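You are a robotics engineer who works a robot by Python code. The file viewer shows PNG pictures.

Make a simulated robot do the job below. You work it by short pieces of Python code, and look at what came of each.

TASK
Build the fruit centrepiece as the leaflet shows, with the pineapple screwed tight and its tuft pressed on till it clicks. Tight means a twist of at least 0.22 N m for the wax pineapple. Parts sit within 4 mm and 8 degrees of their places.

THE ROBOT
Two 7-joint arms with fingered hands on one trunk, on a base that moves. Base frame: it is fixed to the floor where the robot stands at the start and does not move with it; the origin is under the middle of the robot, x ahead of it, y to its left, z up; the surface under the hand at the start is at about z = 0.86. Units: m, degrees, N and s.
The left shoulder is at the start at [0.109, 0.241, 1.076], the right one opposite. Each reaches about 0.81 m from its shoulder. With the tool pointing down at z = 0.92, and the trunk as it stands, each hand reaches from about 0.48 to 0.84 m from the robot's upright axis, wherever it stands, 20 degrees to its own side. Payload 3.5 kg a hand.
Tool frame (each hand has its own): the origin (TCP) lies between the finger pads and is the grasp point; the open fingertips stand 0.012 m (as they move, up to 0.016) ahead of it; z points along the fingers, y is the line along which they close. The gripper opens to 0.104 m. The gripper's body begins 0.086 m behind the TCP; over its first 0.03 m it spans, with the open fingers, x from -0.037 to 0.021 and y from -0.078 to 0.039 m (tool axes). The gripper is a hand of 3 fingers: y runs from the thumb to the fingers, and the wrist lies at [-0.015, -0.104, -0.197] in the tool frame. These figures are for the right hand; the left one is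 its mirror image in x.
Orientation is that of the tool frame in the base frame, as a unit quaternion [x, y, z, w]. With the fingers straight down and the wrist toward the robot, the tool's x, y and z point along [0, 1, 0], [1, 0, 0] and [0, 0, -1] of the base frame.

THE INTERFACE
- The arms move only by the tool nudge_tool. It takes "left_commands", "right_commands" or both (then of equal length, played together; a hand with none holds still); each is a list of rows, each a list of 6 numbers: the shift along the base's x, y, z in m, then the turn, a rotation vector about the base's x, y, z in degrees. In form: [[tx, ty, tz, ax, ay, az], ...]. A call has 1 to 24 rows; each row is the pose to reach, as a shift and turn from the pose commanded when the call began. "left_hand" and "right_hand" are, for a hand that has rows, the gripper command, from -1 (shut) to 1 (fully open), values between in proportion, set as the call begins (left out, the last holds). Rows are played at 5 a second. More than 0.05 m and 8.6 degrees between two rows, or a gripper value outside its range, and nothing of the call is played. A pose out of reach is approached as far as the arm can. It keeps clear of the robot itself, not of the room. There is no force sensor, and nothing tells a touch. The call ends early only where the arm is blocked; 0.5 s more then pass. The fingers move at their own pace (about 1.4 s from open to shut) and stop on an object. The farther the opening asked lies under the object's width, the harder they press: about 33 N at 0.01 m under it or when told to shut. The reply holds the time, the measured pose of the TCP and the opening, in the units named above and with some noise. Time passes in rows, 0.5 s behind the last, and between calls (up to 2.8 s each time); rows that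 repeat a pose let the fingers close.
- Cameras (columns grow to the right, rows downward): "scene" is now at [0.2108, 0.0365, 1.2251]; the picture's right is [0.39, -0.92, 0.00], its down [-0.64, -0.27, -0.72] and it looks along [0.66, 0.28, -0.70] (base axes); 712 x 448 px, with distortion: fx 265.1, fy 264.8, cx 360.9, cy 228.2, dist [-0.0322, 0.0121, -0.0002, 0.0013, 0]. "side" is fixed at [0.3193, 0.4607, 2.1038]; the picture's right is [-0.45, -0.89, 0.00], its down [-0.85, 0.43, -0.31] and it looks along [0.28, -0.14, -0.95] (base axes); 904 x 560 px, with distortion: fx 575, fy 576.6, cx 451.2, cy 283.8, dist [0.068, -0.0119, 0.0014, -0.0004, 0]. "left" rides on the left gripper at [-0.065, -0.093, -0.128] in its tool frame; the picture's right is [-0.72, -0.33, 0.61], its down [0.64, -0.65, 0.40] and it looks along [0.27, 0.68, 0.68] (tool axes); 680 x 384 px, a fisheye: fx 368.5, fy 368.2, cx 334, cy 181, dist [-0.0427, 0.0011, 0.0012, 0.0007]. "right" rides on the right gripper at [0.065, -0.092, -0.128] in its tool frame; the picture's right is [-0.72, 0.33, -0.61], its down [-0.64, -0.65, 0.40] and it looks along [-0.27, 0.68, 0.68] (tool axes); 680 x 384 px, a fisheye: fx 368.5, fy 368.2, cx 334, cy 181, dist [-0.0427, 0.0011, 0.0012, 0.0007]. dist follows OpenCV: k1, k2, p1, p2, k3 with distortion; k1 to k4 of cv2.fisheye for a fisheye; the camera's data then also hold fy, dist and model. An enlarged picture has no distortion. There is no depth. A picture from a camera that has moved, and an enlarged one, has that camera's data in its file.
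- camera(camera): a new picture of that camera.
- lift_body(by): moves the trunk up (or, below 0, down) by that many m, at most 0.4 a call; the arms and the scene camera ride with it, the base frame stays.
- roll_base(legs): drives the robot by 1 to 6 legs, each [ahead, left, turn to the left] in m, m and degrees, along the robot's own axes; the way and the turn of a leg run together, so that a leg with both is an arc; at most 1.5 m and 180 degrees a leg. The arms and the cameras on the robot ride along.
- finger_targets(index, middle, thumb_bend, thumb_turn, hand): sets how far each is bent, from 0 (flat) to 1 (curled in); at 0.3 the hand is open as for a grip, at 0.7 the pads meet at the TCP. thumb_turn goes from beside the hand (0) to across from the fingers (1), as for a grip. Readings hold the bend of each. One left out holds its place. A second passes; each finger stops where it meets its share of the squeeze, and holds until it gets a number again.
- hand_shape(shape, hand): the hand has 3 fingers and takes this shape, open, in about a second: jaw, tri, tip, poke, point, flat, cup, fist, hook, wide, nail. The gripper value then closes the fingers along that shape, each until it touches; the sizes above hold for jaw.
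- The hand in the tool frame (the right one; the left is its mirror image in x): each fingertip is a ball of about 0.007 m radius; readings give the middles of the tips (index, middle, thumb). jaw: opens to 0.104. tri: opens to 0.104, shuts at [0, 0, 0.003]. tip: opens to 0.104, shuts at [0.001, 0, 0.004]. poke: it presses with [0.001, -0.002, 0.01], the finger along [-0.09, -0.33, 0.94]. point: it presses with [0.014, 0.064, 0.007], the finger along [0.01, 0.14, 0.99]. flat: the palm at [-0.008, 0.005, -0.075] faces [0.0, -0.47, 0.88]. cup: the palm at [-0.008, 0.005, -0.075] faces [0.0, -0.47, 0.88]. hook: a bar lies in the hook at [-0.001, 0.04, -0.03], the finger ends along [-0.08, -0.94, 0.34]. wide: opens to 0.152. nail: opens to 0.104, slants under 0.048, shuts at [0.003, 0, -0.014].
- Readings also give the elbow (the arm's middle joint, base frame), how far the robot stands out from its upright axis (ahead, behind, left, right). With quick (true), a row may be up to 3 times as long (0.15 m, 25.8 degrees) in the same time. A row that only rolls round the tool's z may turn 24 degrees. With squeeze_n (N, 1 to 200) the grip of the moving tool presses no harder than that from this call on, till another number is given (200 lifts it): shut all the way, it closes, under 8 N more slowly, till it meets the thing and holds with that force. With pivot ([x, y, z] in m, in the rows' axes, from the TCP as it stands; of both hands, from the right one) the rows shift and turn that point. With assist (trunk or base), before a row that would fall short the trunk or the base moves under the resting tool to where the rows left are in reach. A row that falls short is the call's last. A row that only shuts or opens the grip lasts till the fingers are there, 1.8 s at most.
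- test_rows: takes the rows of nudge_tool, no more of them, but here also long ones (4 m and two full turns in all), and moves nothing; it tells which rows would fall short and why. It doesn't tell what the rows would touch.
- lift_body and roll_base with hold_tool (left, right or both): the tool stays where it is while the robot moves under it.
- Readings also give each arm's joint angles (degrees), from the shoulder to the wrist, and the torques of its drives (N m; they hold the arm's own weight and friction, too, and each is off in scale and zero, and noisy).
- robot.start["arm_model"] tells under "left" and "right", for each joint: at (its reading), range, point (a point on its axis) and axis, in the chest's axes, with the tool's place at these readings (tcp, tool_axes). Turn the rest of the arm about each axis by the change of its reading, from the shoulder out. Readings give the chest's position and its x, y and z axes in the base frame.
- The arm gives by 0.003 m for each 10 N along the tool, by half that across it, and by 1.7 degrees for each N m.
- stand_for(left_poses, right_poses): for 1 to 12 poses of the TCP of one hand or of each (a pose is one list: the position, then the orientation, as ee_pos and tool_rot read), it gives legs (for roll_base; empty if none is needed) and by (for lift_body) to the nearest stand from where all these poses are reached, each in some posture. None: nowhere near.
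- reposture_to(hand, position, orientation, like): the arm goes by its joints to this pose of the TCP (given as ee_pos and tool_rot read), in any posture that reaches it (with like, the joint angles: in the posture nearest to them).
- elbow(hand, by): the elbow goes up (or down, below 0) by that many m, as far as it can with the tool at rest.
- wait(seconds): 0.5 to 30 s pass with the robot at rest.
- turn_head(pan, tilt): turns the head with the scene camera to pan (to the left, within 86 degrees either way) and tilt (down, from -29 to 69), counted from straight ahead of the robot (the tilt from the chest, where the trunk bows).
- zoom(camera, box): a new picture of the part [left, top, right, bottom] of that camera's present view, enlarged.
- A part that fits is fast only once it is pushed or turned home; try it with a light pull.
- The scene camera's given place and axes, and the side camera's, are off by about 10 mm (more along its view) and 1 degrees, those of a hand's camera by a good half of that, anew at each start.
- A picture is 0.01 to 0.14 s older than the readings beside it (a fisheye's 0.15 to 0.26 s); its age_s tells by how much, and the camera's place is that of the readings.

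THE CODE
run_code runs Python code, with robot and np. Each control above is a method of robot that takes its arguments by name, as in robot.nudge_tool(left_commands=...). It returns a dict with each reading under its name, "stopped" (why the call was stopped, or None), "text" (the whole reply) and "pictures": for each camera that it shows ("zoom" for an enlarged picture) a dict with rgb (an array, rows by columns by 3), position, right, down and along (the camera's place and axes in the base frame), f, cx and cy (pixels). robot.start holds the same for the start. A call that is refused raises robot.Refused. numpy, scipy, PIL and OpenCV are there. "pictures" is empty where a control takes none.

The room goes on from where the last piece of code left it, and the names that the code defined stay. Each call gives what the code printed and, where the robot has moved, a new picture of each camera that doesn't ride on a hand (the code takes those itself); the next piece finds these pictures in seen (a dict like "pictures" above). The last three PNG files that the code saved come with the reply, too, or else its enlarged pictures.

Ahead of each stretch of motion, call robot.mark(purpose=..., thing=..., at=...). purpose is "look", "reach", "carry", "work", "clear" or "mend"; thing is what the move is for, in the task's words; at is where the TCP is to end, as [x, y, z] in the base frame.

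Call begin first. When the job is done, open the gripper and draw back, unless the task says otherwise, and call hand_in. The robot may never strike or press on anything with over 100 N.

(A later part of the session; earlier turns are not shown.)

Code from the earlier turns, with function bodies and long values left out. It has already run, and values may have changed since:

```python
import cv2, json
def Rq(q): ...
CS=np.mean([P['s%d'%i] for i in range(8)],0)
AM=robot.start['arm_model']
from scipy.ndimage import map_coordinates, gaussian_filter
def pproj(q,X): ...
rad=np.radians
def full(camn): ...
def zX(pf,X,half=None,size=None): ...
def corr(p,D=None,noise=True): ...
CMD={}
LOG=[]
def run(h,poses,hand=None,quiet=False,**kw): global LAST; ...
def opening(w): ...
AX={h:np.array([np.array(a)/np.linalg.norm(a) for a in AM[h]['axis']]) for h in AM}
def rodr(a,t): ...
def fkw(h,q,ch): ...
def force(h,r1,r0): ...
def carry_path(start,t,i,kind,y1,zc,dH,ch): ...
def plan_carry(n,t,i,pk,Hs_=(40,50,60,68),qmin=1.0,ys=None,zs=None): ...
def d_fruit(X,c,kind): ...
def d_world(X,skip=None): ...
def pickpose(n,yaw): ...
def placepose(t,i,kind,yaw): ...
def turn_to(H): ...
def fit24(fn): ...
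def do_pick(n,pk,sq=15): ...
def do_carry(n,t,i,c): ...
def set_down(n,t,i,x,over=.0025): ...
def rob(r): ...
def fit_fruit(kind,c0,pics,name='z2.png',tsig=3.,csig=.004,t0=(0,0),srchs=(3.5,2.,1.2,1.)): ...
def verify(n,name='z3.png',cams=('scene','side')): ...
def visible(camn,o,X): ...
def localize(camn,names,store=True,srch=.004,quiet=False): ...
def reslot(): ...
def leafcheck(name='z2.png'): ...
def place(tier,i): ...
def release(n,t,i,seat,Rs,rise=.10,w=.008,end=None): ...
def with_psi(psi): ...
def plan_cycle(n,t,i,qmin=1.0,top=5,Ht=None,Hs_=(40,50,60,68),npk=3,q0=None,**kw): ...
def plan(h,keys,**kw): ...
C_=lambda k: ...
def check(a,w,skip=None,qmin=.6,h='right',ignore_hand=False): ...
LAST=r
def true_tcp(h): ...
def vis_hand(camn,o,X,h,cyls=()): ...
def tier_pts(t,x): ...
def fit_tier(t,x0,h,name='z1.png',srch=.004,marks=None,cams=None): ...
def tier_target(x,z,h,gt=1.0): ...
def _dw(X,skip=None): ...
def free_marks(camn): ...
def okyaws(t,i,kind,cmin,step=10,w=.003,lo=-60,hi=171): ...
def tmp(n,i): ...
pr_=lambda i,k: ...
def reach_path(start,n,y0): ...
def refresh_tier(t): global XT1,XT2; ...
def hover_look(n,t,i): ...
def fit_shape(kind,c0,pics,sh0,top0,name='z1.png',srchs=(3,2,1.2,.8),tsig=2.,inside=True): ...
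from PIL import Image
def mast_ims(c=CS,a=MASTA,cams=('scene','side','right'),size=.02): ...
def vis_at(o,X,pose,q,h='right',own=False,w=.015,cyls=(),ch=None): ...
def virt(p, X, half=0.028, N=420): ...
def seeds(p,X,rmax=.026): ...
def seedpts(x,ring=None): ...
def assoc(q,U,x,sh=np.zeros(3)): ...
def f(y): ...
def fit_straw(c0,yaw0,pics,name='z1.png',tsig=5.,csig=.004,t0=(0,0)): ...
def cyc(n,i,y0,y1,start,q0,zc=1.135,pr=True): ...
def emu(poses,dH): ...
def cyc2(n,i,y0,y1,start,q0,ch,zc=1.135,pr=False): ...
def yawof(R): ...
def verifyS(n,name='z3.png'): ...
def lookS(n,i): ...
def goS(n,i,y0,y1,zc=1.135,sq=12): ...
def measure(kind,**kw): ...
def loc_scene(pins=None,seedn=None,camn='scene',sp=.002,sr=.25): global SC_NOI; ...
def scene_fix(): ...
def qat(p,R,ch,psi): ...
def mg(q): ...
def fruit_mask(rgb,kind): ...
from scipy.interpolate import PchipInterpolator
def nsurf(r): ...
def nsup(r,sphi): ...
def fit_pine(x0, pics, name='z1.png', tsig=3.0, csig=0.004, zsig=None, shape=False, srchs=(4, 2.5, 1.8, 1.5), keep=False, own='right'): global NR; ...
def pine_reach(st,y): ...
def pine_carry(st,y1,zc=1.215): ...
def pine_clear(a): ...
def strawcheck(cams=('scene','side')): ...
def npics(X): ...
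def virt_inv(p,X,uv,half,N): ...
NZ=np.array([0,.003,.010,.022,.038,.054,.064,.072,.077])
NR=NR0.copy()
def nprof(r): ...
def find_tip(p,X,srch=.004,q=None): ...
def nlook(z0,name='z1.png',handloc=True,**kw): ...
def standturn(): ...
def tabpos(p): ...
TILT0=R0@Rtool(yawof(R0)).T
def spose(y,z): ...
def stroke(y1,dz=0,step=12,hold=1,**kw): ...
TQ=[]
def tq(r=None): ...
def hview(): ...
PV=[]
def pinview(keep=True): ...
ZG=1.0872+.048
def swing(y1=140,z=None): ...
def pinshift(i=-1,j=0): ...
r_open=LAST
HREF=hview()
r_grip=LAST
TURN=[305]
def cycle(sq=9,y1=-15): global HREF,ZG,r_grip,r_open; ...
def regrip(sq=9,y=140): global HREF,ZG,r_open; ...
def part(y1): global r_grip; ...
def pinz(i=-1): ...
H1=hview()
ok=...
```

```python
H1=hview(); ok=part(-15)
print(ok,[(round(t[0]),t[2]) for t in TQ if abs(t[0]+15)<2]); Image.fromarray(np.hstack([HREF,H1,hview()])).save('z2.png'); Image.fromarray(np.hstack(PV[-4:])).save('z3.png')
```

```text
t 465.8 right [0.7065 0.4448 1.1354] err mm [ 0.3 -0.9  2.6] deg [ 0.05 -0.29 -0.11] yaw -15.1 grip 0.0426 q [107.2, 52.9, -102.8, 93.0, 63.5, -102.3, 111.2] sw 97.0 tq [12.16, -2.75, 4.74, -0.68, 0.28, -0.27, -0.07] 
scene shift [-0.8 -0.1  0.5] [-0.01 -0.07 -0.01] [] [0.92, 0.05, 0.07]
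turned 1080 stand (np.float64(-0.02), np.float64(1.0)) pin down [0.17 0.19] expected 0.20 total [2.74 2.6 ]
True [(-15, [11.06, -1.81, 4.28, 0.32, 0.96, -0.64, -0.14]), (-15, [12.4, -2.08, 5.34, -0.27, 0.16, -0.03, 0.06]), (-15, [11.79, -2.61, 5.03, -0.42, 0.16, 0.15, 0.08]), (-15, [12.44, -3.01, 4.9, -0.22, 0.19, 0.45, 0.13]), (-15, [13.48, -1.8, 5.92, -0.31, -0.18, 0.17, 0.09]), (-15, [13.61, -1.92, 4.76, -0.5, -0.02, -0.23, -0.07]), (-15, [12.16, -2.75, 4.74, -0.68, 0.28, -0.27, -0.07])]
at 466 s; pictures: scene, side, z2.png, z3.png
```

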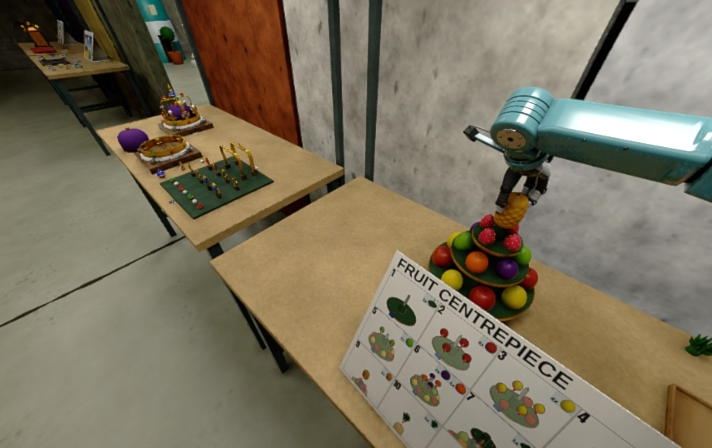

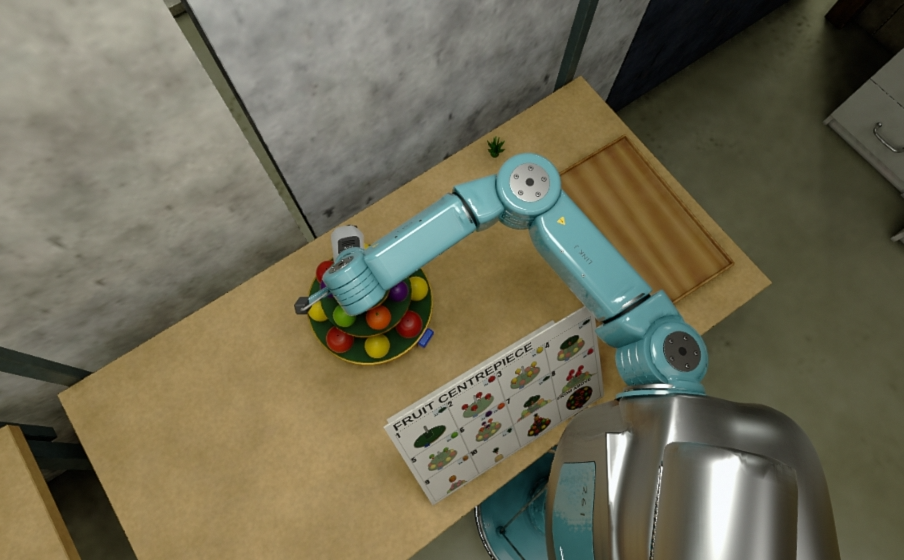

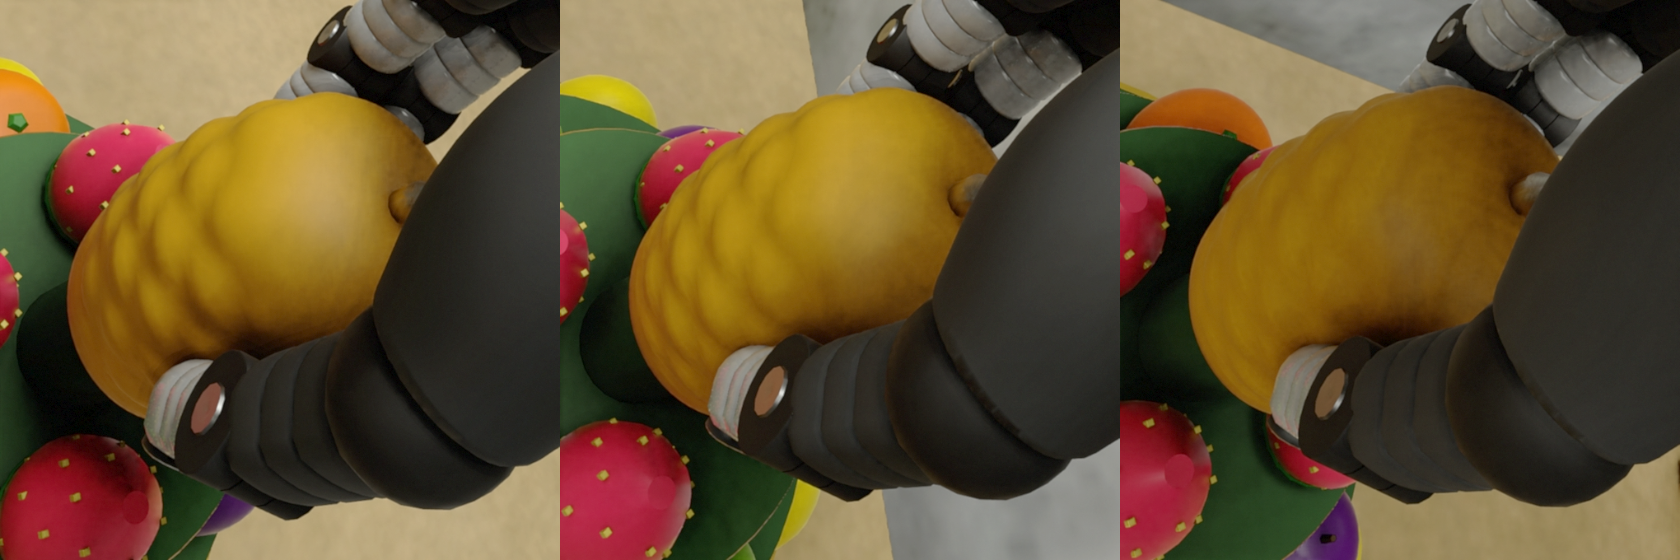

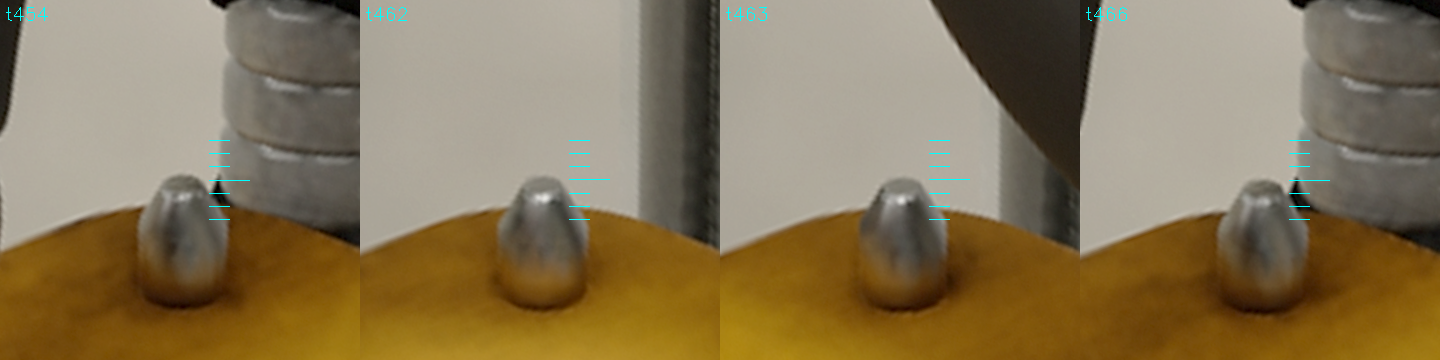

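```python
regrip(); print('open',r_open['right_joint torques'],'closed',LAST['right_joint torques'])
ok=part(98); H1=hview()
print(ok,[(round(t[0]),t[2]) for t in TQ if abs(t[0]-98)<2],LAST['right_fingertips']); Image.fromarray(np.hstack([HREF,H1])).save('z2.png'); Image.fromarray(np.hstack(PV[-4:])).save('z3.png')
```

```text
open [13.53, -1.22, 4.35, -0.31, 0.44, 0.2, 0.07] closed [13.93, -1.22, 4.47, -0.34, 0.47, 0.33, 0.13]
t 473.6 right [0.7008 0.4468 1.1337] err mm [-0.8  0.7  1. ] deg [-0.07 -0.05  0.15] yaw 98.1 grip 0.0432 q [101.6, 70.9, -94.6, 84.3, 109.2, -59.6, -28.8] sw 88.0 tq [11.44, -0.81, 4.82, 0.05, 0.32, 0.24, 0.18] 
scene shift [-1.   0.   0.1] [ 0.01 -0.07  0.02] [] [0.92, 0.04, 0.09]
turned 1122 stand (np.float64(0.02), np.float64(1.0)) pin down [0.15 0.15] expected 0.12 total [2.89 2.75]
True [(98, [11.3, 0.14, 5.0, -0.81, -0.14, 0.3, 0.17]), (98, [11.44, -0.81, 4.82, 0.05, 0.32, 0.24, 0.18])] [[0.0065, 0.0255, 0.0042], [-0.0112, 0.0268, 0.0039], [-0.0013, -0.0342, 0.0033]]
at 474 s; pictures: scene, side, z2.png, z3.png
```

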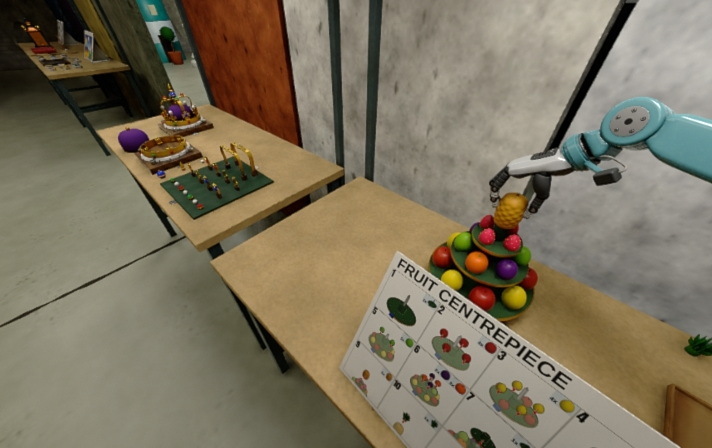

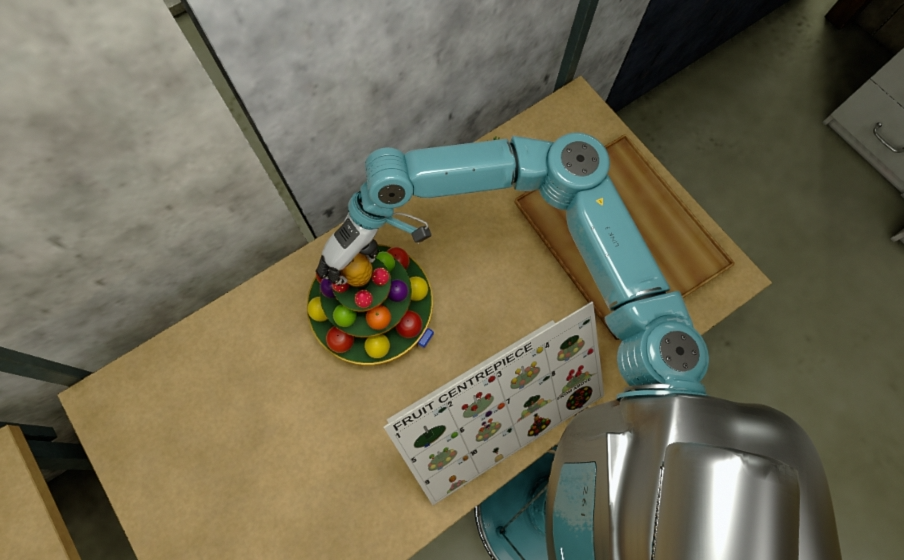

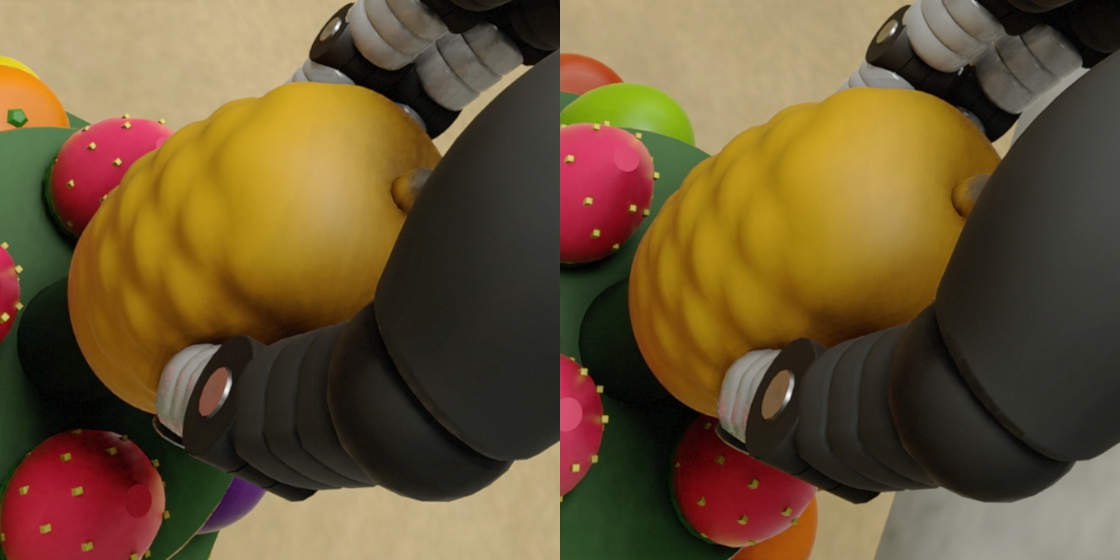

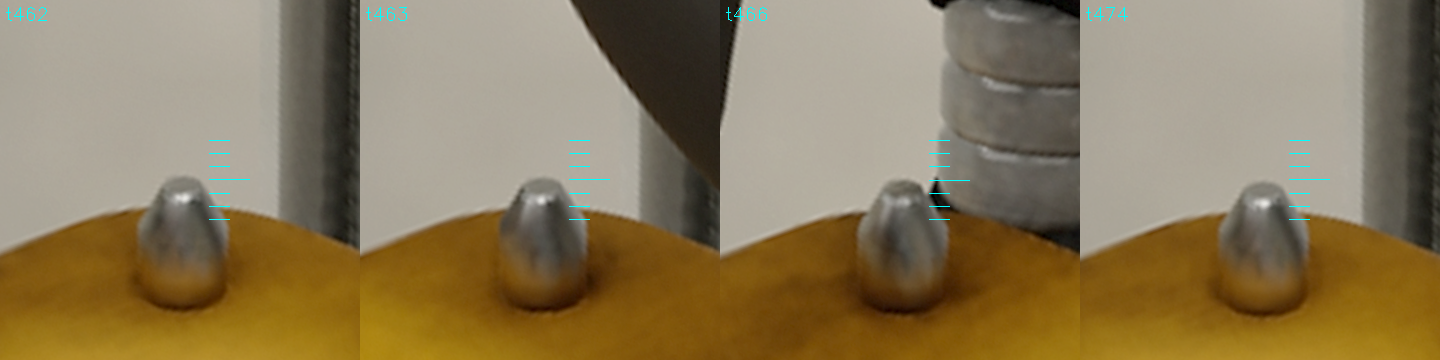

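```python
ok=part(58); H1=hview()
if ok and abs(LAST['right_joint torques'][6]-.06)<.12: ok=part(-15)
print(ok)
for y in (58,-15): print([t[2] for t in TQ if abs(t[0]-y)<2])
Image.fromarray(np.hstack([HREF,H1,hview()])).save('z2.png'); Image.fromarray(np.hstack(PV[-4:])).save('z3.png')
z=zX(full('scene'),np.r_[CS[:2],1.085],size=.04); im,pj,el=virt(z,np.r_[CS[:2],1.085],half=.03,N=600); Image.fromarray((255*(im/255.)**.55).astype(np.uint8)).save('z1.png')
```

```text
t 475.1 right [0.7046 0.4467 1.133 ] err mm [ 1.4 -0.4  0.4] deg [-0.01  0.02 -0.05] yaw 58.0 grip 0.0443 q [108.5, 73.2, -101.9, 101.4, 74.4, -59.8, 35.2] sw 90.0 tq [11.38, -2.87, 6.28, -0.18, 0.31, 0.5, 0.22] 
scene shift [-0.7 -0.1  0.4] [-0.02 -0.07 -0.02] [] [0.92, 0.06, 0.09]
turned 1162 stand (np.float64(0.01), np.float64(1.0)) pin down [0.09 0.07] expected 0.11 total [2.98 2.82]
True
[[8.19, -0.08, 3.71, 0.05, 0.22, -0.3, 0.06], [10.77, -1.33, 5.51, -0.83, -0.33, 0.08, 0.07], [9.97, -1.52, 5.73, -1.28, -0.19, 0.55, 0.06], [9.23, -1.06, 4.82, -0.57, -0.05, 0.13, 0.04], [11.38, -2.87, 6.28, -0.18, 0.31, 0.5, 0.22]]
[[11.06, -1.81, 4.28, 0.32, 0.96, -0.64, -0.14], [12.4, -2.08, 5.34, -0.27, 0.16, -0.03, 0.06], [11.79, -2.61, 5.03, -0.42, 0.16, 0.15, 0.08], [12.44, -3.01, 4.9, -0.22, 0.19, 0.45, 0.13], [13.48, -1.8, 5.92, -0.31, -0.18, 0.17, 0.09], [13.61, -1.92, 4.76, -0.5, -0.02, -0.23, -0.07], [12.16, -2.75, 4.74, -0.68, 0.28, -0.27, -0.07]]
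at 475 s; pictures: scene, side, z2.png, z3.png, z1.png
```

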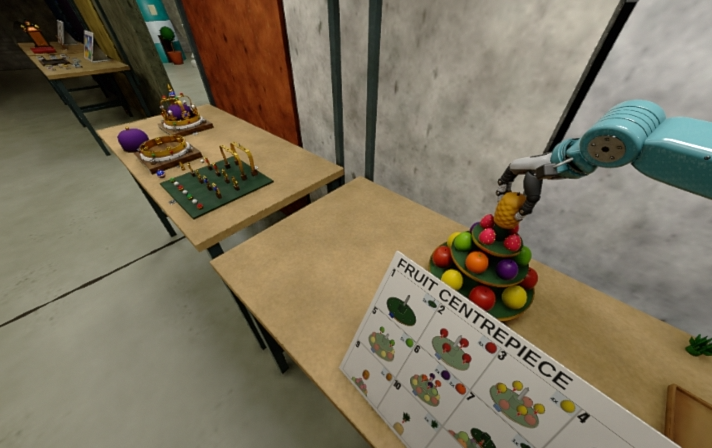

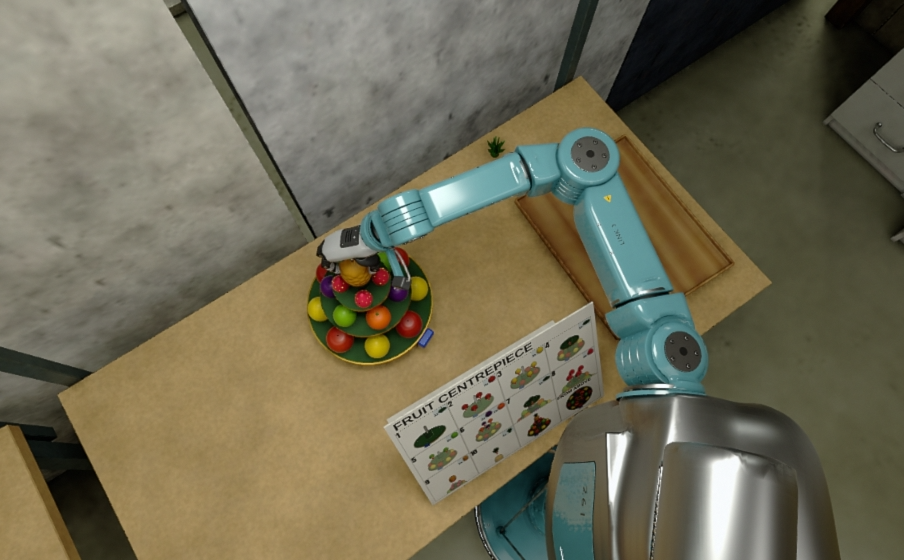

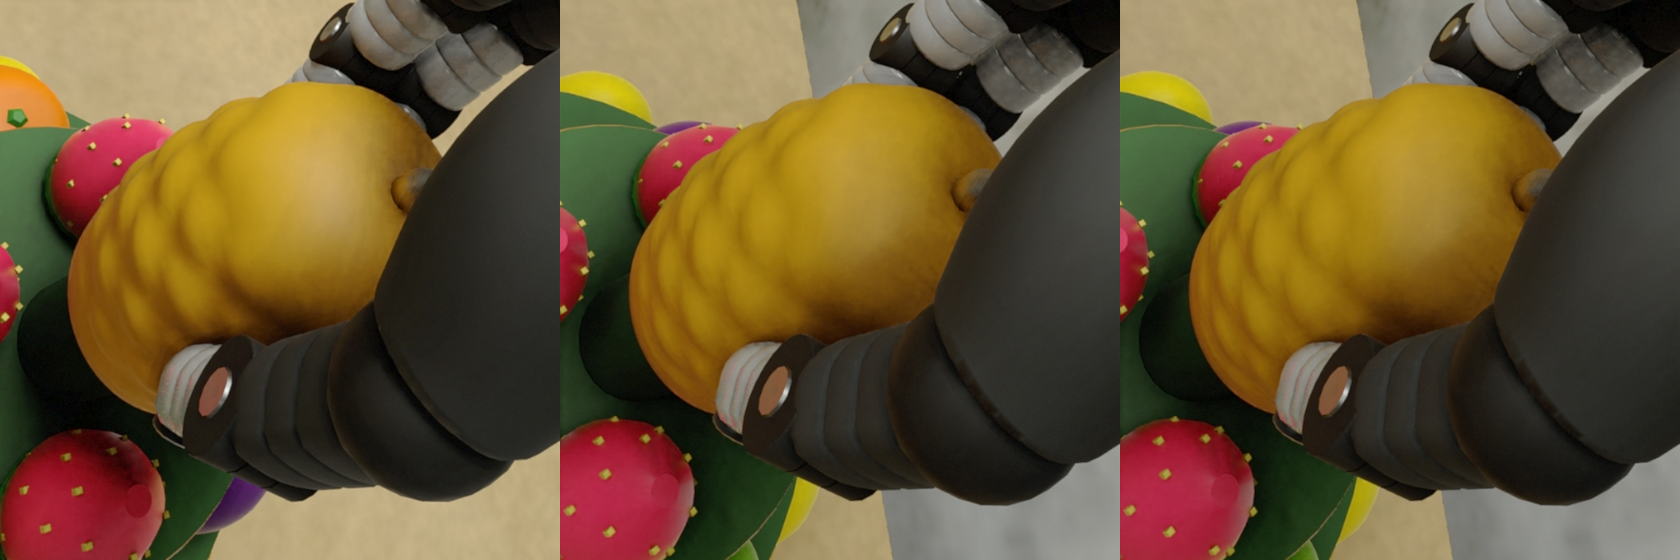

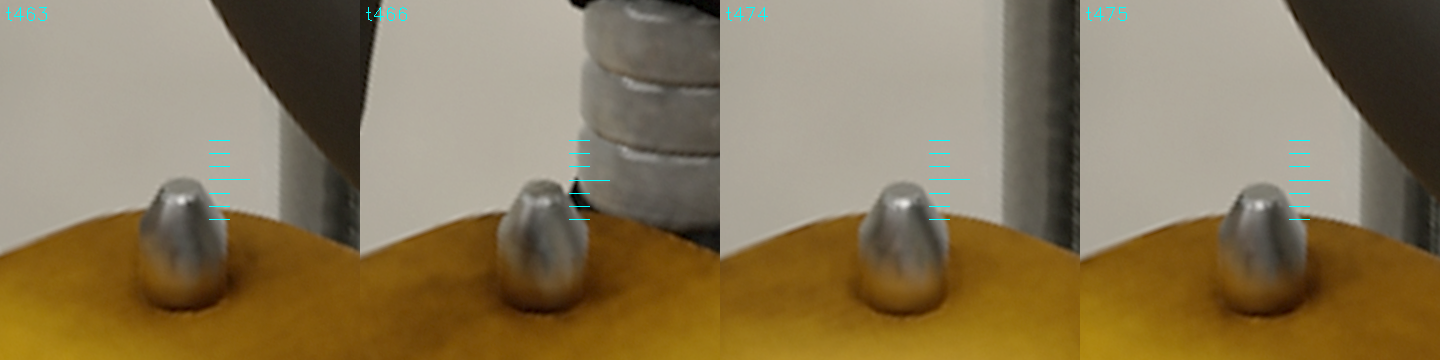

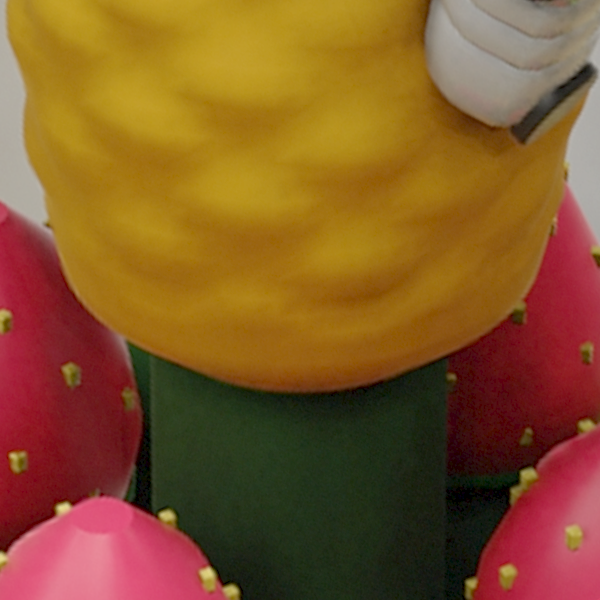

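```python
def gfeat(q,ch,h='right'):
    m=AM[h]; R=ch[1].copy(); Rs=[];axs=[]
    for i in range(7):
        axs.append(R@AX[h][i]); R=R@rodr(AX[h][i],rad(q[i]-m['at'][i])); Rs.append(R)
    return [np.r_[1,np.concatenate([[axs[i]@np.cross(Rs[k][:,j],[0,0,1.]) for j in range(3)] for k in range(i,7)])] for i in range(7)]
D_=[l[3] for l in LOG if l[1]=='right' and 'right_joint torques' in l[3]]
chof=lambda r:(np.array(r['chest position']),np.array(r['chest axes']).T)
cmdof={l[3]['t']:l[2] for l in LOG if l[1]=='right'}
free=[r for r in D_ if (r['right_ee_pos'][2]-cmdof[r['t']][0][2])<.0025 and not(r['t']>397 and r['right_grip_width']<.06)]
Fs=[gfeat(r['right_joint angles'],chof(r)) for r in free]; Tq=np.array([r['right_joint torques'] for r in free]); GM=[]; SIG=[]
for i in range(7):
    A=np.array([f_[i] for f_ in Fs]); w=np.ones(len(A))
    for it in range(12):
        c=np.linalg.lstsq(np.r_[A*w[:,None],.01*np.eye(A.shape[1])],np.r_[Tq[:,i]*w,np.zeros(A.shape[1])],rcond=None)[0]; e=Tq[:,i]-A@c; s_=1.48*np.median(np.abs(e)); w=1/np.sqrt(1+(e/(1.5*s_))**2)
    GM.append(c); SIG.append(s_)
SIG=np.array(SIG); print(len(free),'noise',SIG.round(3))
def wrench(rs):
    rs=rs if isinstance(rs,list) else [rs]; r=rs[-1]; ch=chof(r); J=fkw('right',r['right_joint angles'],ch)[3]
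    dt=np.mean([np.array(r_['right_joint torques'])-[f_@c for f_,c in zip(gfeat(r_['right_joint angles'],chof(r_)),GM)] for r_ in rs],0); w=np.sqrt(len(rs))/SIG
    A=np.r_[J.T*w[:,None],np.diag(1/np.array([6,6,8,.15,.15,1.]))]; F=np.linalg.lstsq(A,np.r_[dt*w,np.zeros(6)],rcond=None)[0]
    return F,np.sqrt(np.diag(np.linalg.inv(A.T@A))),dt
for r in D_:
    if r['t']>395:
        F,sd,dt=wrench(r); print('t %.0f yaw %4.0f w %.3f F'%(r['t'],yawof(Rq(r['right_tool_rot'])),r['right_grip_width']),F[:3].round(1),'Mz %.2f +- %.2f  dj7 %.2f'%(F[5],sd[5],dt[6]))
def unwrap(cam='scene',zb=1.084):
    p=zX(full(cam),np.r_[CS[:2],zb+.04],size=.05); q=corr(p); az=np.degrees(np.arctan2(*(q['position']-CS)[1::-1]))
    th=rad(round(az)+np.arange(-65,65.01,.25)); z=np.linspace(.060,.010,150); r=PchipInterpolator(NZ,NR)(z)-.0004
    X=np.stack([CS[0]+np.outer(r,np.cos(th)),CS[1]+np.outer(r,np.sin(th)),zb+np.outer(z,np.ones_like(th))],-1); uv=pproj(q,X.reshape(-1,3)).reshape(len(z),len(th),2).astype(np.float32)
    return cv2.remap(p['rgb'],uv[...,0],uv[...,1],cv2.INTER_CUBIC)
UW=[unwrap()]; Image.fromarray(cv2.resize(UW[0],None,fx=2,fy=2)).save('z1.png')
```

```text
114 noise [0.334 0.374 0.21  0.293 0.085 0.075 0.044]
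t 396 yaw  135 w 0.042 F [-0.  -0.1  0.6] Mz -0.01 +- 0.09  dj7 -0.00
t 398 yaw  135 w 0.042 F [ 0.1 -0.3 -0.2] Mz -0.01 +- 0.09  dj7 -0.04
t 398 yaw  135 w 0.042 F [-0.7  0.1 -3.7] Mz -0.09 +- 0.09  dj7 0.02
t 401 yaw   58 w 0.042 F [-2.2 -4.1 -4.5] Mz -0.07 +- 0.09  dj7 -0.02
t 403 yaw  -15 w 0.042 F [-6.2 -3.6 -3. ] Mz -0.07 +- 0.09  dj7 -0.24
t 405 yaw  -15 w 0.074 F [ 0.  -0.  -0.3] Mz -0.01 +- 0.09  dj7 -0.01
t 408 yaw  140 w 0.074 F [ 0.   0.4 -0.1] Mz -0.05 +- 0.09  dj7 0.03
t 410 yaw  140 w 0.047 F [ 0.9 -0.8  0. ] Mz 0.02 +- 0.09  dj7 -0.04
t 414 yaw  -15 w 0.043 F [-3.4 -0.5 -1.4] Mz -0.10 +- 0.09  dj7 -0.03
t 418 yaw  140 w 0.073 F [-0.4  0.2 -1.1] Mz -0.01 +- 0.09  dj7 -0.00
t 419 yaw  140 w 0.049 F [ 1.1 -0.9 -1.1] Mz -0.01 +- 0.09  dj7 -0.00
t 424 yaw  -15 w 0.045 F [-2.9  0.3 -2.8] Mz -0.10 +- 0.09  dj7 -0.03
t 427 yaw  140 w 0.073 F [0.3 0.1 0.2] Mz 0.07 +- 0.09  dj7 -0.04
t 429 yaw  140 w 0.046 F [-0.1 -0.2 -1.2] Mz 0.01 +- 0.09  dj7 -0.00
t 433 yaw  -15 w 0.044 F [-3.   1.7 -3.2] Mz -0.13 +- 0.09  dj7 0.04
t 437 yaw  140 w 0.075 F [-0.1 -0.2 -0.2] Mz -0.05 +- 0.09  dj7 0.07
t 439 yaw  140 w 0.050 F [ 0.6 -0.2 -0.9] Mz -0.03 +- 0.09  dj7 -0.01
t 441 yaw   58 w 0.045 F [-0.6 -2.6 -0.3] Mz -0.15 +- 0.09  dj7 -0.02
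t 444 yaw  -15 w 0.044 F [-2.4 -0.1  0.3] Mz 0.00 +- 0.09  dj7 -0.01
t 448 yaw  140 w 0.074 F [-0.4  0.3 -0.1] Mz 0.11 +- 0.09  dj7 -0.08
t 449 yaw  140 w 0.047 F [ 0.4 -0.6 -0.7] Mz 0.05 +- 0.09  dj7 -0.07
t 452 yaw   58 w 0.044 F [ 0.5 -0.8 -1.4] Mz 0.07 +- 0.09  dj7 -0.03
t 454 yaw  -15 w 0.044 F [-2.6 -1.9 -0.5] Mz 0.07 +- 0.09  dj7 -0.18
t 458 yaw  140 w 0.072 F [ 0.2  0.4 -0.1] Mz -0.01 +- 0.09  dj7 0.02
t 460 yaw  140 w 0.045 F [ 1.3 -1.6 -0.3] Mz -0.01 +- 0.09  dj7 -0.05
t 462 yaw   98 w 0.044 F [ 0.3 -3.1 -0.9] Mz -0.21 +- 0.10  dj7 0.08
t 463 yaw   58 w 0.043 F [-0.8 -2.5 -2.6] Mz 0.00 +- 0.09  dj7 -0.05
t 466 yaw  -15 w 0.043 F [-3.5 -1.3 -1.9] Mz -0.06 +- 0.09  dj7 -0.16
t 470 yaw  140 w 0.072 F [-0.6  0.1 -1. ] Mz 0.01 +- 0.09  dj7 -0.01
t 472 yaw  140 w 0.044 F [-0.5  0.4 -0.6] Mz -0.07 +- 0.09  dj7 0.05
t 474 yaw   98 w 0.043 F [-1.8 -2.3 -1.2] Mz -0.12 +- 0.10  dj7 0.09
t 475 yaw   58 w 0.044 F [-3.2 -2.2  1.4] Mz -0.10 +- 0.09  dj7 0.12
at 475 s; pictures: z1.png
```

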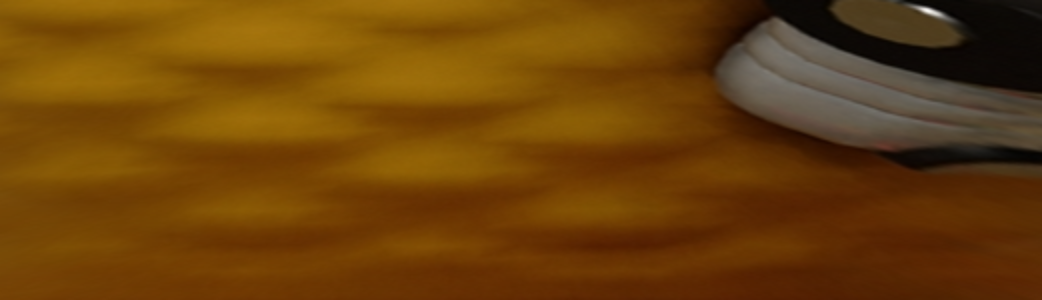

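```python
def rotpat(A,B):
    def f(I):
        g=np.log(I[...,0].astype(float)+I[...,1]+5); m=fruit_mask(I,'N'); m=cv2.erode(m.astype(np.uint8),np.ones((9,21),np.uint8))>0
        g=gaussian_filter(g,(1,3)); g=np.gradient(g,axis=0); g=g-gaussian_filter(g*m,(0,70))/(gaussian_filter(m*1.,(0,70))+1e-6); return (g*m)[15:125]
    a,b=f(A),f(B); sh=np.arange(-90,91); c=[(a[:,max(0,-s):a.shape[1]-max(0,s)]*b[:,max(0,s):b.shape[1]-max(0,-s)]).sum()/np.sqrt((a[:,max(0,-s):a.shape[1]-max(0,s)]**2).sum()*(b[:,max(0,s):b.shape[1]-max(0,-s)]**2).sum()) for s in sh]
    return float(sh[np.argmax(c)]*.25),round(float(max(c)),2)
def part2(y1,hold=1):
    y0=yawof(TILT0.T@CMD['right'][1]); part(y1); UW.append(unwrap()); d,c=rotpat(UW[-2],UW[-1]); F,sd,dt=wrench(LAST)
    lag=(d+(y0-y1)+22.5)%45-22.5; print('   hand turned %.0f, pineapple lags %.1f (c %.2f)'%(y0-y1,lag,c),'F',F[:3].round(1),'Mz %.2f'%F[5]); return lag,F[5]
for y in (34,10,-15):
    lag,mz=part2(y)
    if abs(lag)>3 or mz<-.27: break
Image.fromarray(np.vstack(UW[-4:])).save('z1.png'); Image.fromarray(np.hstack([HREF,hview()])).save('z2.png')
```

```text
t 476.1 right [0.7059 0.4475 1.1323] err mm [ 1.6  0.4 -0.2] deg [ 0.03 -0.03  0.21] yaw 34.2 grip 0.0443 q [107.8, 69.1, -101.3, 104.6, 62.1, -73.2, 65.9] sw 92.0 tq [11.24, -2.93, 5.86, -0.02, -0.14, 0.38, 0.15] 
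scene shift [-0.8 -0.   0.4] [-0.01 -0.08 -0.01] [] [0.91, 0.05, 0.09]
turned 1186 stand (np.float64(-0.0), np.float64(1.0)) pin down [-3.28 -3.85] expected 0.07 total [-0.29 -1.04]
   hand turned 24, pineapple lags 1.5 (c 0.79) F [-2.7 -0.9 -0.2] Mz -0.13
t 477.3 right [0.7062 0.4464 1.1333] err mm [ 0.8 -0.2  0.9] deg [ 0.3  -0.13 -0.18] yaw 9.8 grip 0.0434 q [110.3, 61.6, -104.7, 102.2, 60.4, -88.0, 91.1] sw 95.0 tq [11.97, -3.98, 5.98, 0.23, 0.0, 0.51, 0.12] 
scene shift [-0.7 -0.2  0.3] [-0.01 -0.08  0.01] [] [0.9, 0.03, 0.08]
turned 1210 stand (np.float64(-0.01), np.float64(0.99)) pin down [3.68 4.95] expected 0.07 total [3.39 3.91]
   hand turned 24, pineapple lags 1.5 (c 0.60) F [-4.1  0.6 -0.4] Mz -0.07
t 478.8 right [0.7076 0.4455 1.1333] err mm [ 1.4 -0.2  0.9] deg [-0.11 -0.26  0.05] yaw -15.0 grip 0.0436 q [107.8, 53.0, -103.0, 93.0, 63.9, -102.2, 110.9] sw 97.0 tq [13.61, -3.08, 5.46, -1.03, -0.13, 0.35, 0.07] 
scene shift [-0.7 -0.   0.5] [-0.01 -0.07 -0.02] [] [0.91, 0.06, 0.1]
turned 1235 stand (np.float64(-0.02), np.float64(1.0)) pin down [-0.18 -0.87] expected 0.07 total [3.21 3.05]
   hand turned 25, pineapple lags 2.5 (c 0.59) F [-1.9  1.2 -0.7] Mz -0.03
at 479 s; pictures: scene, side, z1.png, z2.png
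```

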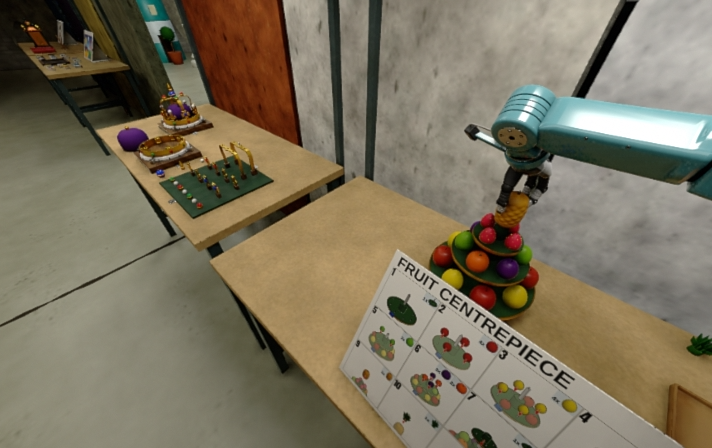

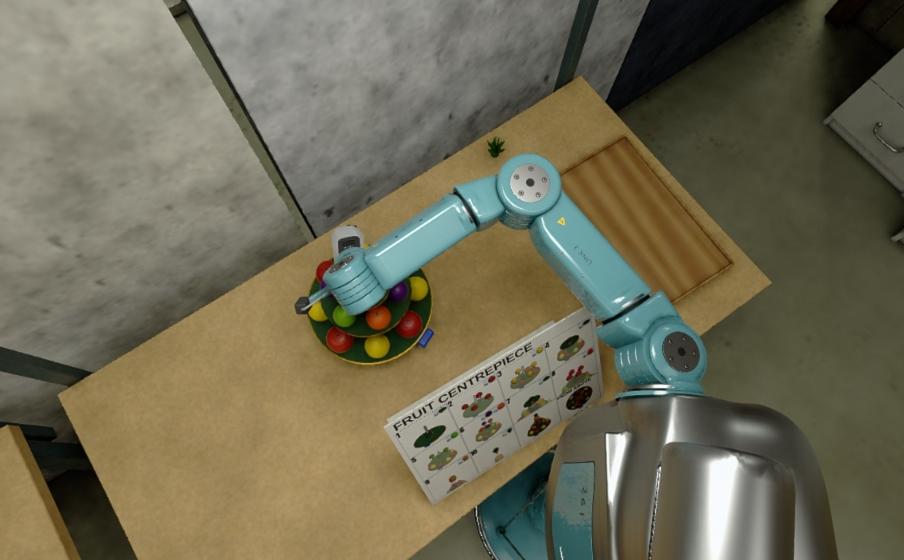

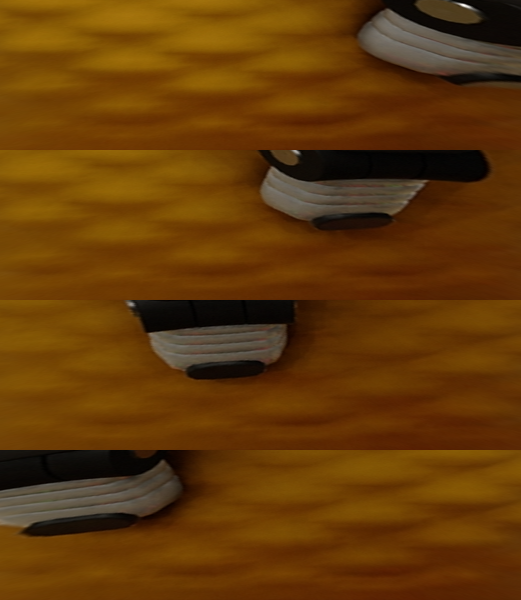

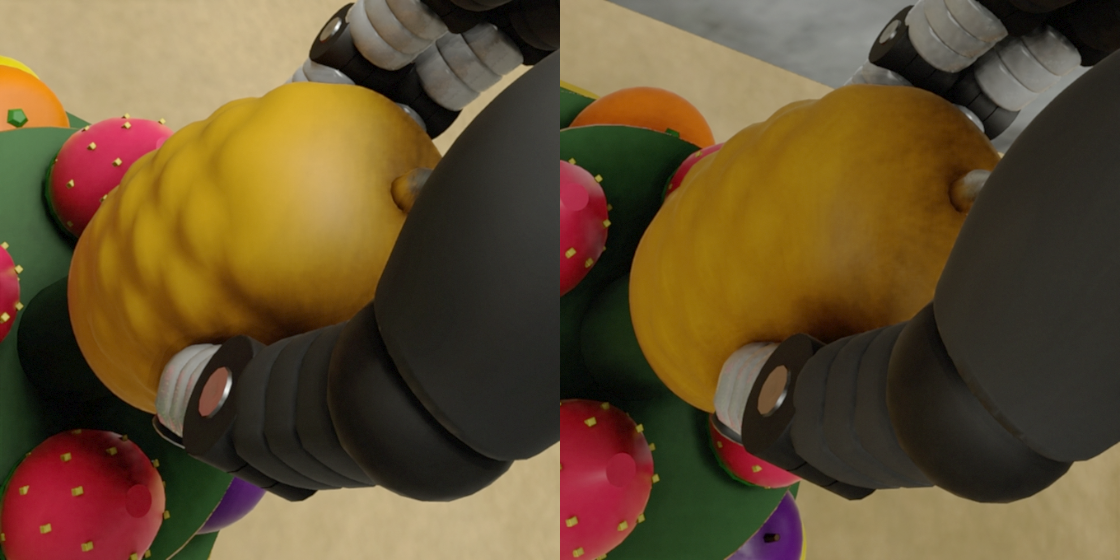

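```python
def go_stroke(ys=(98,58,-15),sq=9):
    regrip(sq); loc_scene([]); UW.append(unwrap())
    for y in ys:
        lag,mz=part2(y)
        if abs(lag)>6 or mz<-.3 or abs(standturn()[0])>.3: return False
    return True
print(go_stroke())
Image.fromarray(np.vstack(UW[-4:])).save('z1.png'); Image.fromarray(np.hstack([HREF,hview()])).save('z2.png'); Image.fromarray(np.hstack(PV[-4:])).save('z3.png')
```

```text
scene shift [-0.7 -0.2  0.3] [-0.   -0.08  0.05] [] [0.92, 0.06, 0.06, 0.07]
t 486.3 right [0.7015 0.4466 1.1331] err mm [-0.1  0.5  0.8] deg [ 0.04 -0.04 -0.09] yaw 97.9 grip 0.0448 q [105.8, 71.0, -99.4, 84.5, 110.9, -58.9, -29.0] sw 89.0 tq [11.66, -0.99, 5.29, -0.76, 0.09, 0.23, 0.2] 
scene shift [-0.8  0.   0.4] [-0.01 -0.07 -0.01] [] [0.9, 0.06, 0.1]
turned 1277 stand (np.float64(0.01), np.float64(1.0)) pin down [0.12 0.15] expected 0.12 total [3.33 3.2 ]
   hand turned 42, pineapple lags 0.5 (c 0.86) F [-0.6 -3.2  0.1] Mz -0.18
t 488.1 right [0.7046 0.4476 1.133 ] err mm [1.4 0.5 0.8] deg [ 0.1  -0.02  0.06] yaw 58.1 grip 0.0444 q [109.8, 73.1, -103.7, 101.3, 74.8, -59.0, 35.4] sw 90.0 tq [10.55, -3.32, 6.05, 0.1, 0.16, 0.56, 0.16] 
scene shift [-0.9 -0.   0.2] [ 0.   -0.08  0.  ] [] [0.92, 0.04, 0.09]
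turned 1317 stand (np.float64(-0.0), np.float64(1.0)) pin down [0.06 0.07] expected 0.11 total [3.39 3.27]
   hand turned 40, pineapple lags -1.0 (c 0.74) F [-2.9 -1.2 -0. ] Mz -0.07
t 490.5 right [0.7079 0.446  1.1345] err mm [1.7 0.3 2.5] deg [ 0.16 -0.06  0.21] yaw -14.8 grip 0.0434 q [108.5, 53.0, -104.5, 93.0, 64.5, -101.1, 111.1] sw 96.0 tq [13.49, -3.4, 5.98, -0.41, 0.06, 0.54, 0.15] 
scene shift [-0.8 -0.1  0.4] [-0.02 -0.08 -0.02] [] [0.92, 0.05, 1.07]
turned 1390 stand (np.float64(-0.02), np.float64(1.0)) pin down [0.23 0.18] expected 0.20 total [3.62 3.45]
   hand turned 73, pineapple lags 0.8 (c 0.69) F [-3.4  1.7 -0.4] Mz -0.08
True
at 490 s; pictures: scene, side, z1.png, z2.png, z3.png
```

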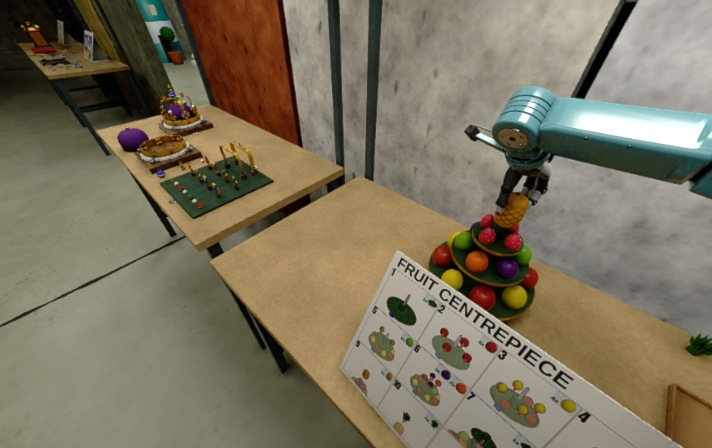

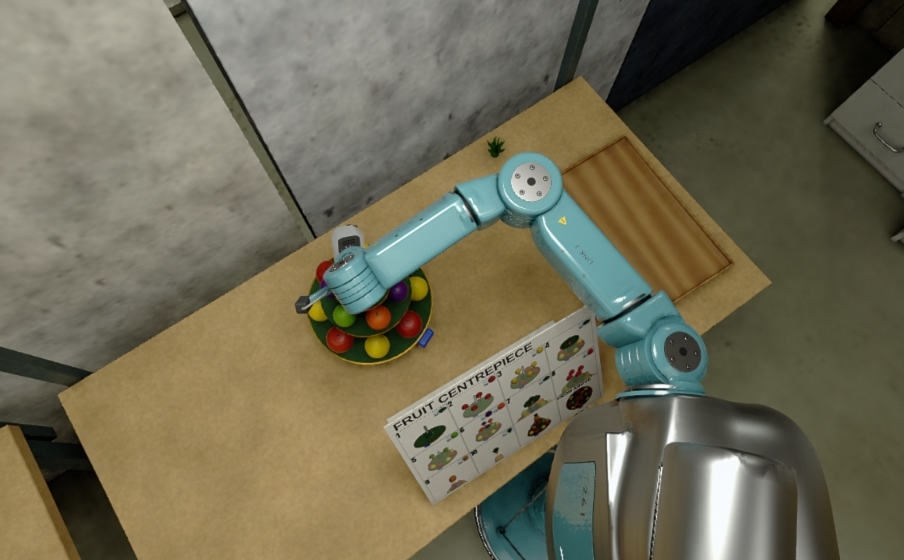

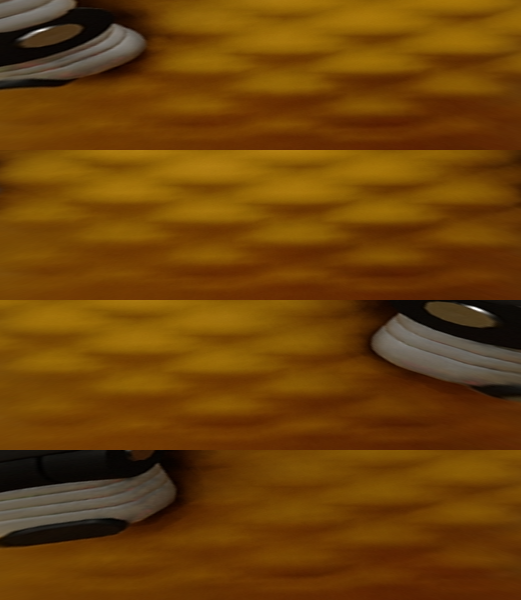

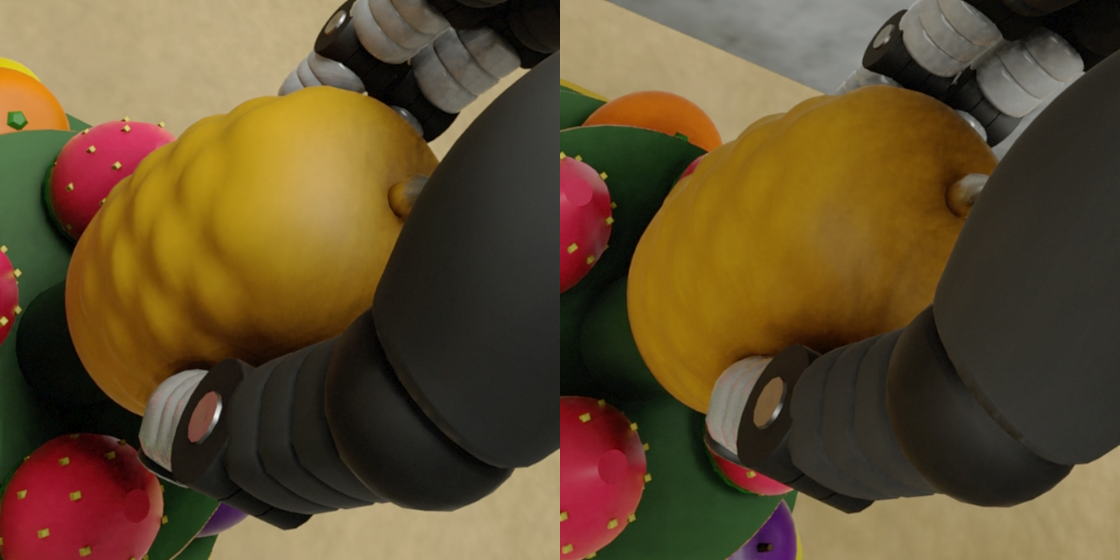

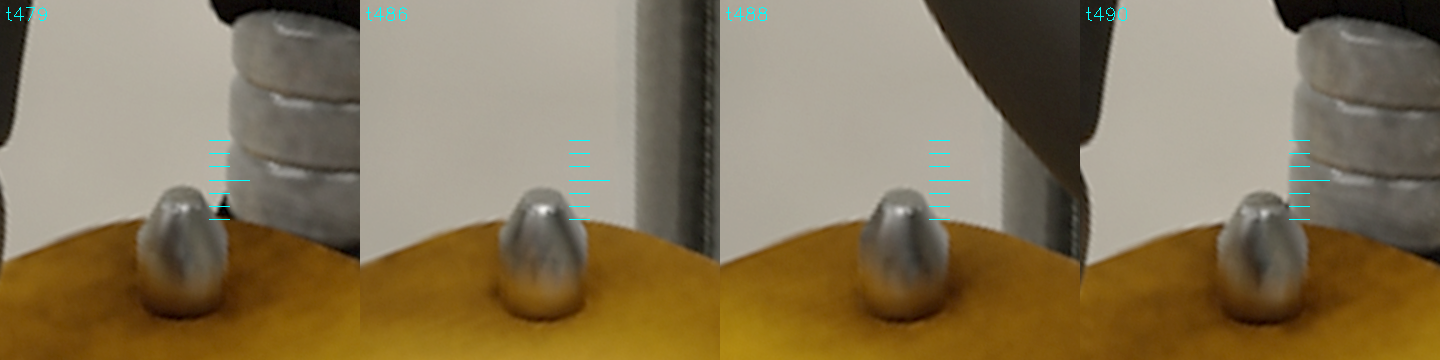

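```python
print(go_stroke(ys=(88,55,-15)))
Image.fromarray(np.vstack(UW[-4:])).save('z1.png'); Image.fromarray(np.hstack([HREF,hview()])).save('z2.png'); Image.fromarray(np.hstack(PV[-4:])).save('z3.png')
```

```text
scene shift [-0.7 -0.2  0.5] [-0.01 -0.07  0.03] [] [0.92, 0.06, 0.09, 0.1]
t 498.5 right [0.7019 0.4481 1.1337] err mm [-0.   1.6  1.8] deg [0.17 0.05 0.28] yaw 88.3 grip 0.0464 q [107.1, 72.7, -100.6, 89.7, 102.5, -55.7, -14.0] sw 89.0 tq [11.34, -0.01, 5.28, -1.33, -0.33, 0.07, 0.04] 
scene shift [-0.5  0.2  0. ] [-0.07 -0.1  -0.16] [] [0.91, 0.09, 0.11]
turned 1442 stand (np.float64(0.01), np.float64(1.0)) pin down [0.08 0.11] expected 0.14 total [3.7  3.56]
   hand turned 52, pineapple lags 2.2 (c 0.86) F [ 0.9 -5.2  0.5] Mz -0.09
t 499.8 right [0.7048 0.4482 1.132 ] err mm [1.5 1.  0.2] deg [ 0.07 -0.13  0.34] yaw 55.3 grip 0.0463 q [109.4, 72.8, -103.4, 102.0, 72.3, -60.2, 39.5] sw 90.0 tq [10.45, -2.0, 5.46, -0.79, -0.38, -0.02, 0.09] 
scene shift [-0.3  0.2 -0.5] [-0.09 -0.13 -0.22] [] [0.95, 0.08, 0.1]
turned 1475 stand (np.float64(0.0), np.float64(1.0)) pin down [-0.01 -0.04] expected 0.09 total [3.69 3.52]
   hand turned 33, pineapple lags 0.0 (c 0.72) F [-0.8 -3.1 -0.4] Mz -0.19
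t 502.2 right [0.709  0.4467 1.1328] err mm [2.8 1.  1.2] deg [0.09 0.03 0.62] yaw -14.4 grip 0.0453 q [109.9, 53.0, -106.0, 93.1, 65.3, -100.3, 110.9] sw 98.0 tq [12.8, -2.44, 5.31, -0.72, 0.41, -0.56, 0.17] 
scene shift [ 0.2  0.3 -0.9] [-0.2  -0.17 -0.43] [] [1.0, 0.13, 0.18]
turned 1545 stand (np.float64(-0.02), np.float64(1.0)) pin down [-0.04 -0.03] expected 0.19 total [3.65 3.49]
   hand turned 70, pineapple lags 2.5 (c 0.45) F [-4.7 -2.5  0.2] Mz -0.33
False
at 502 s; pictures: scene, side, z1.png, z2.png, z3.png
```

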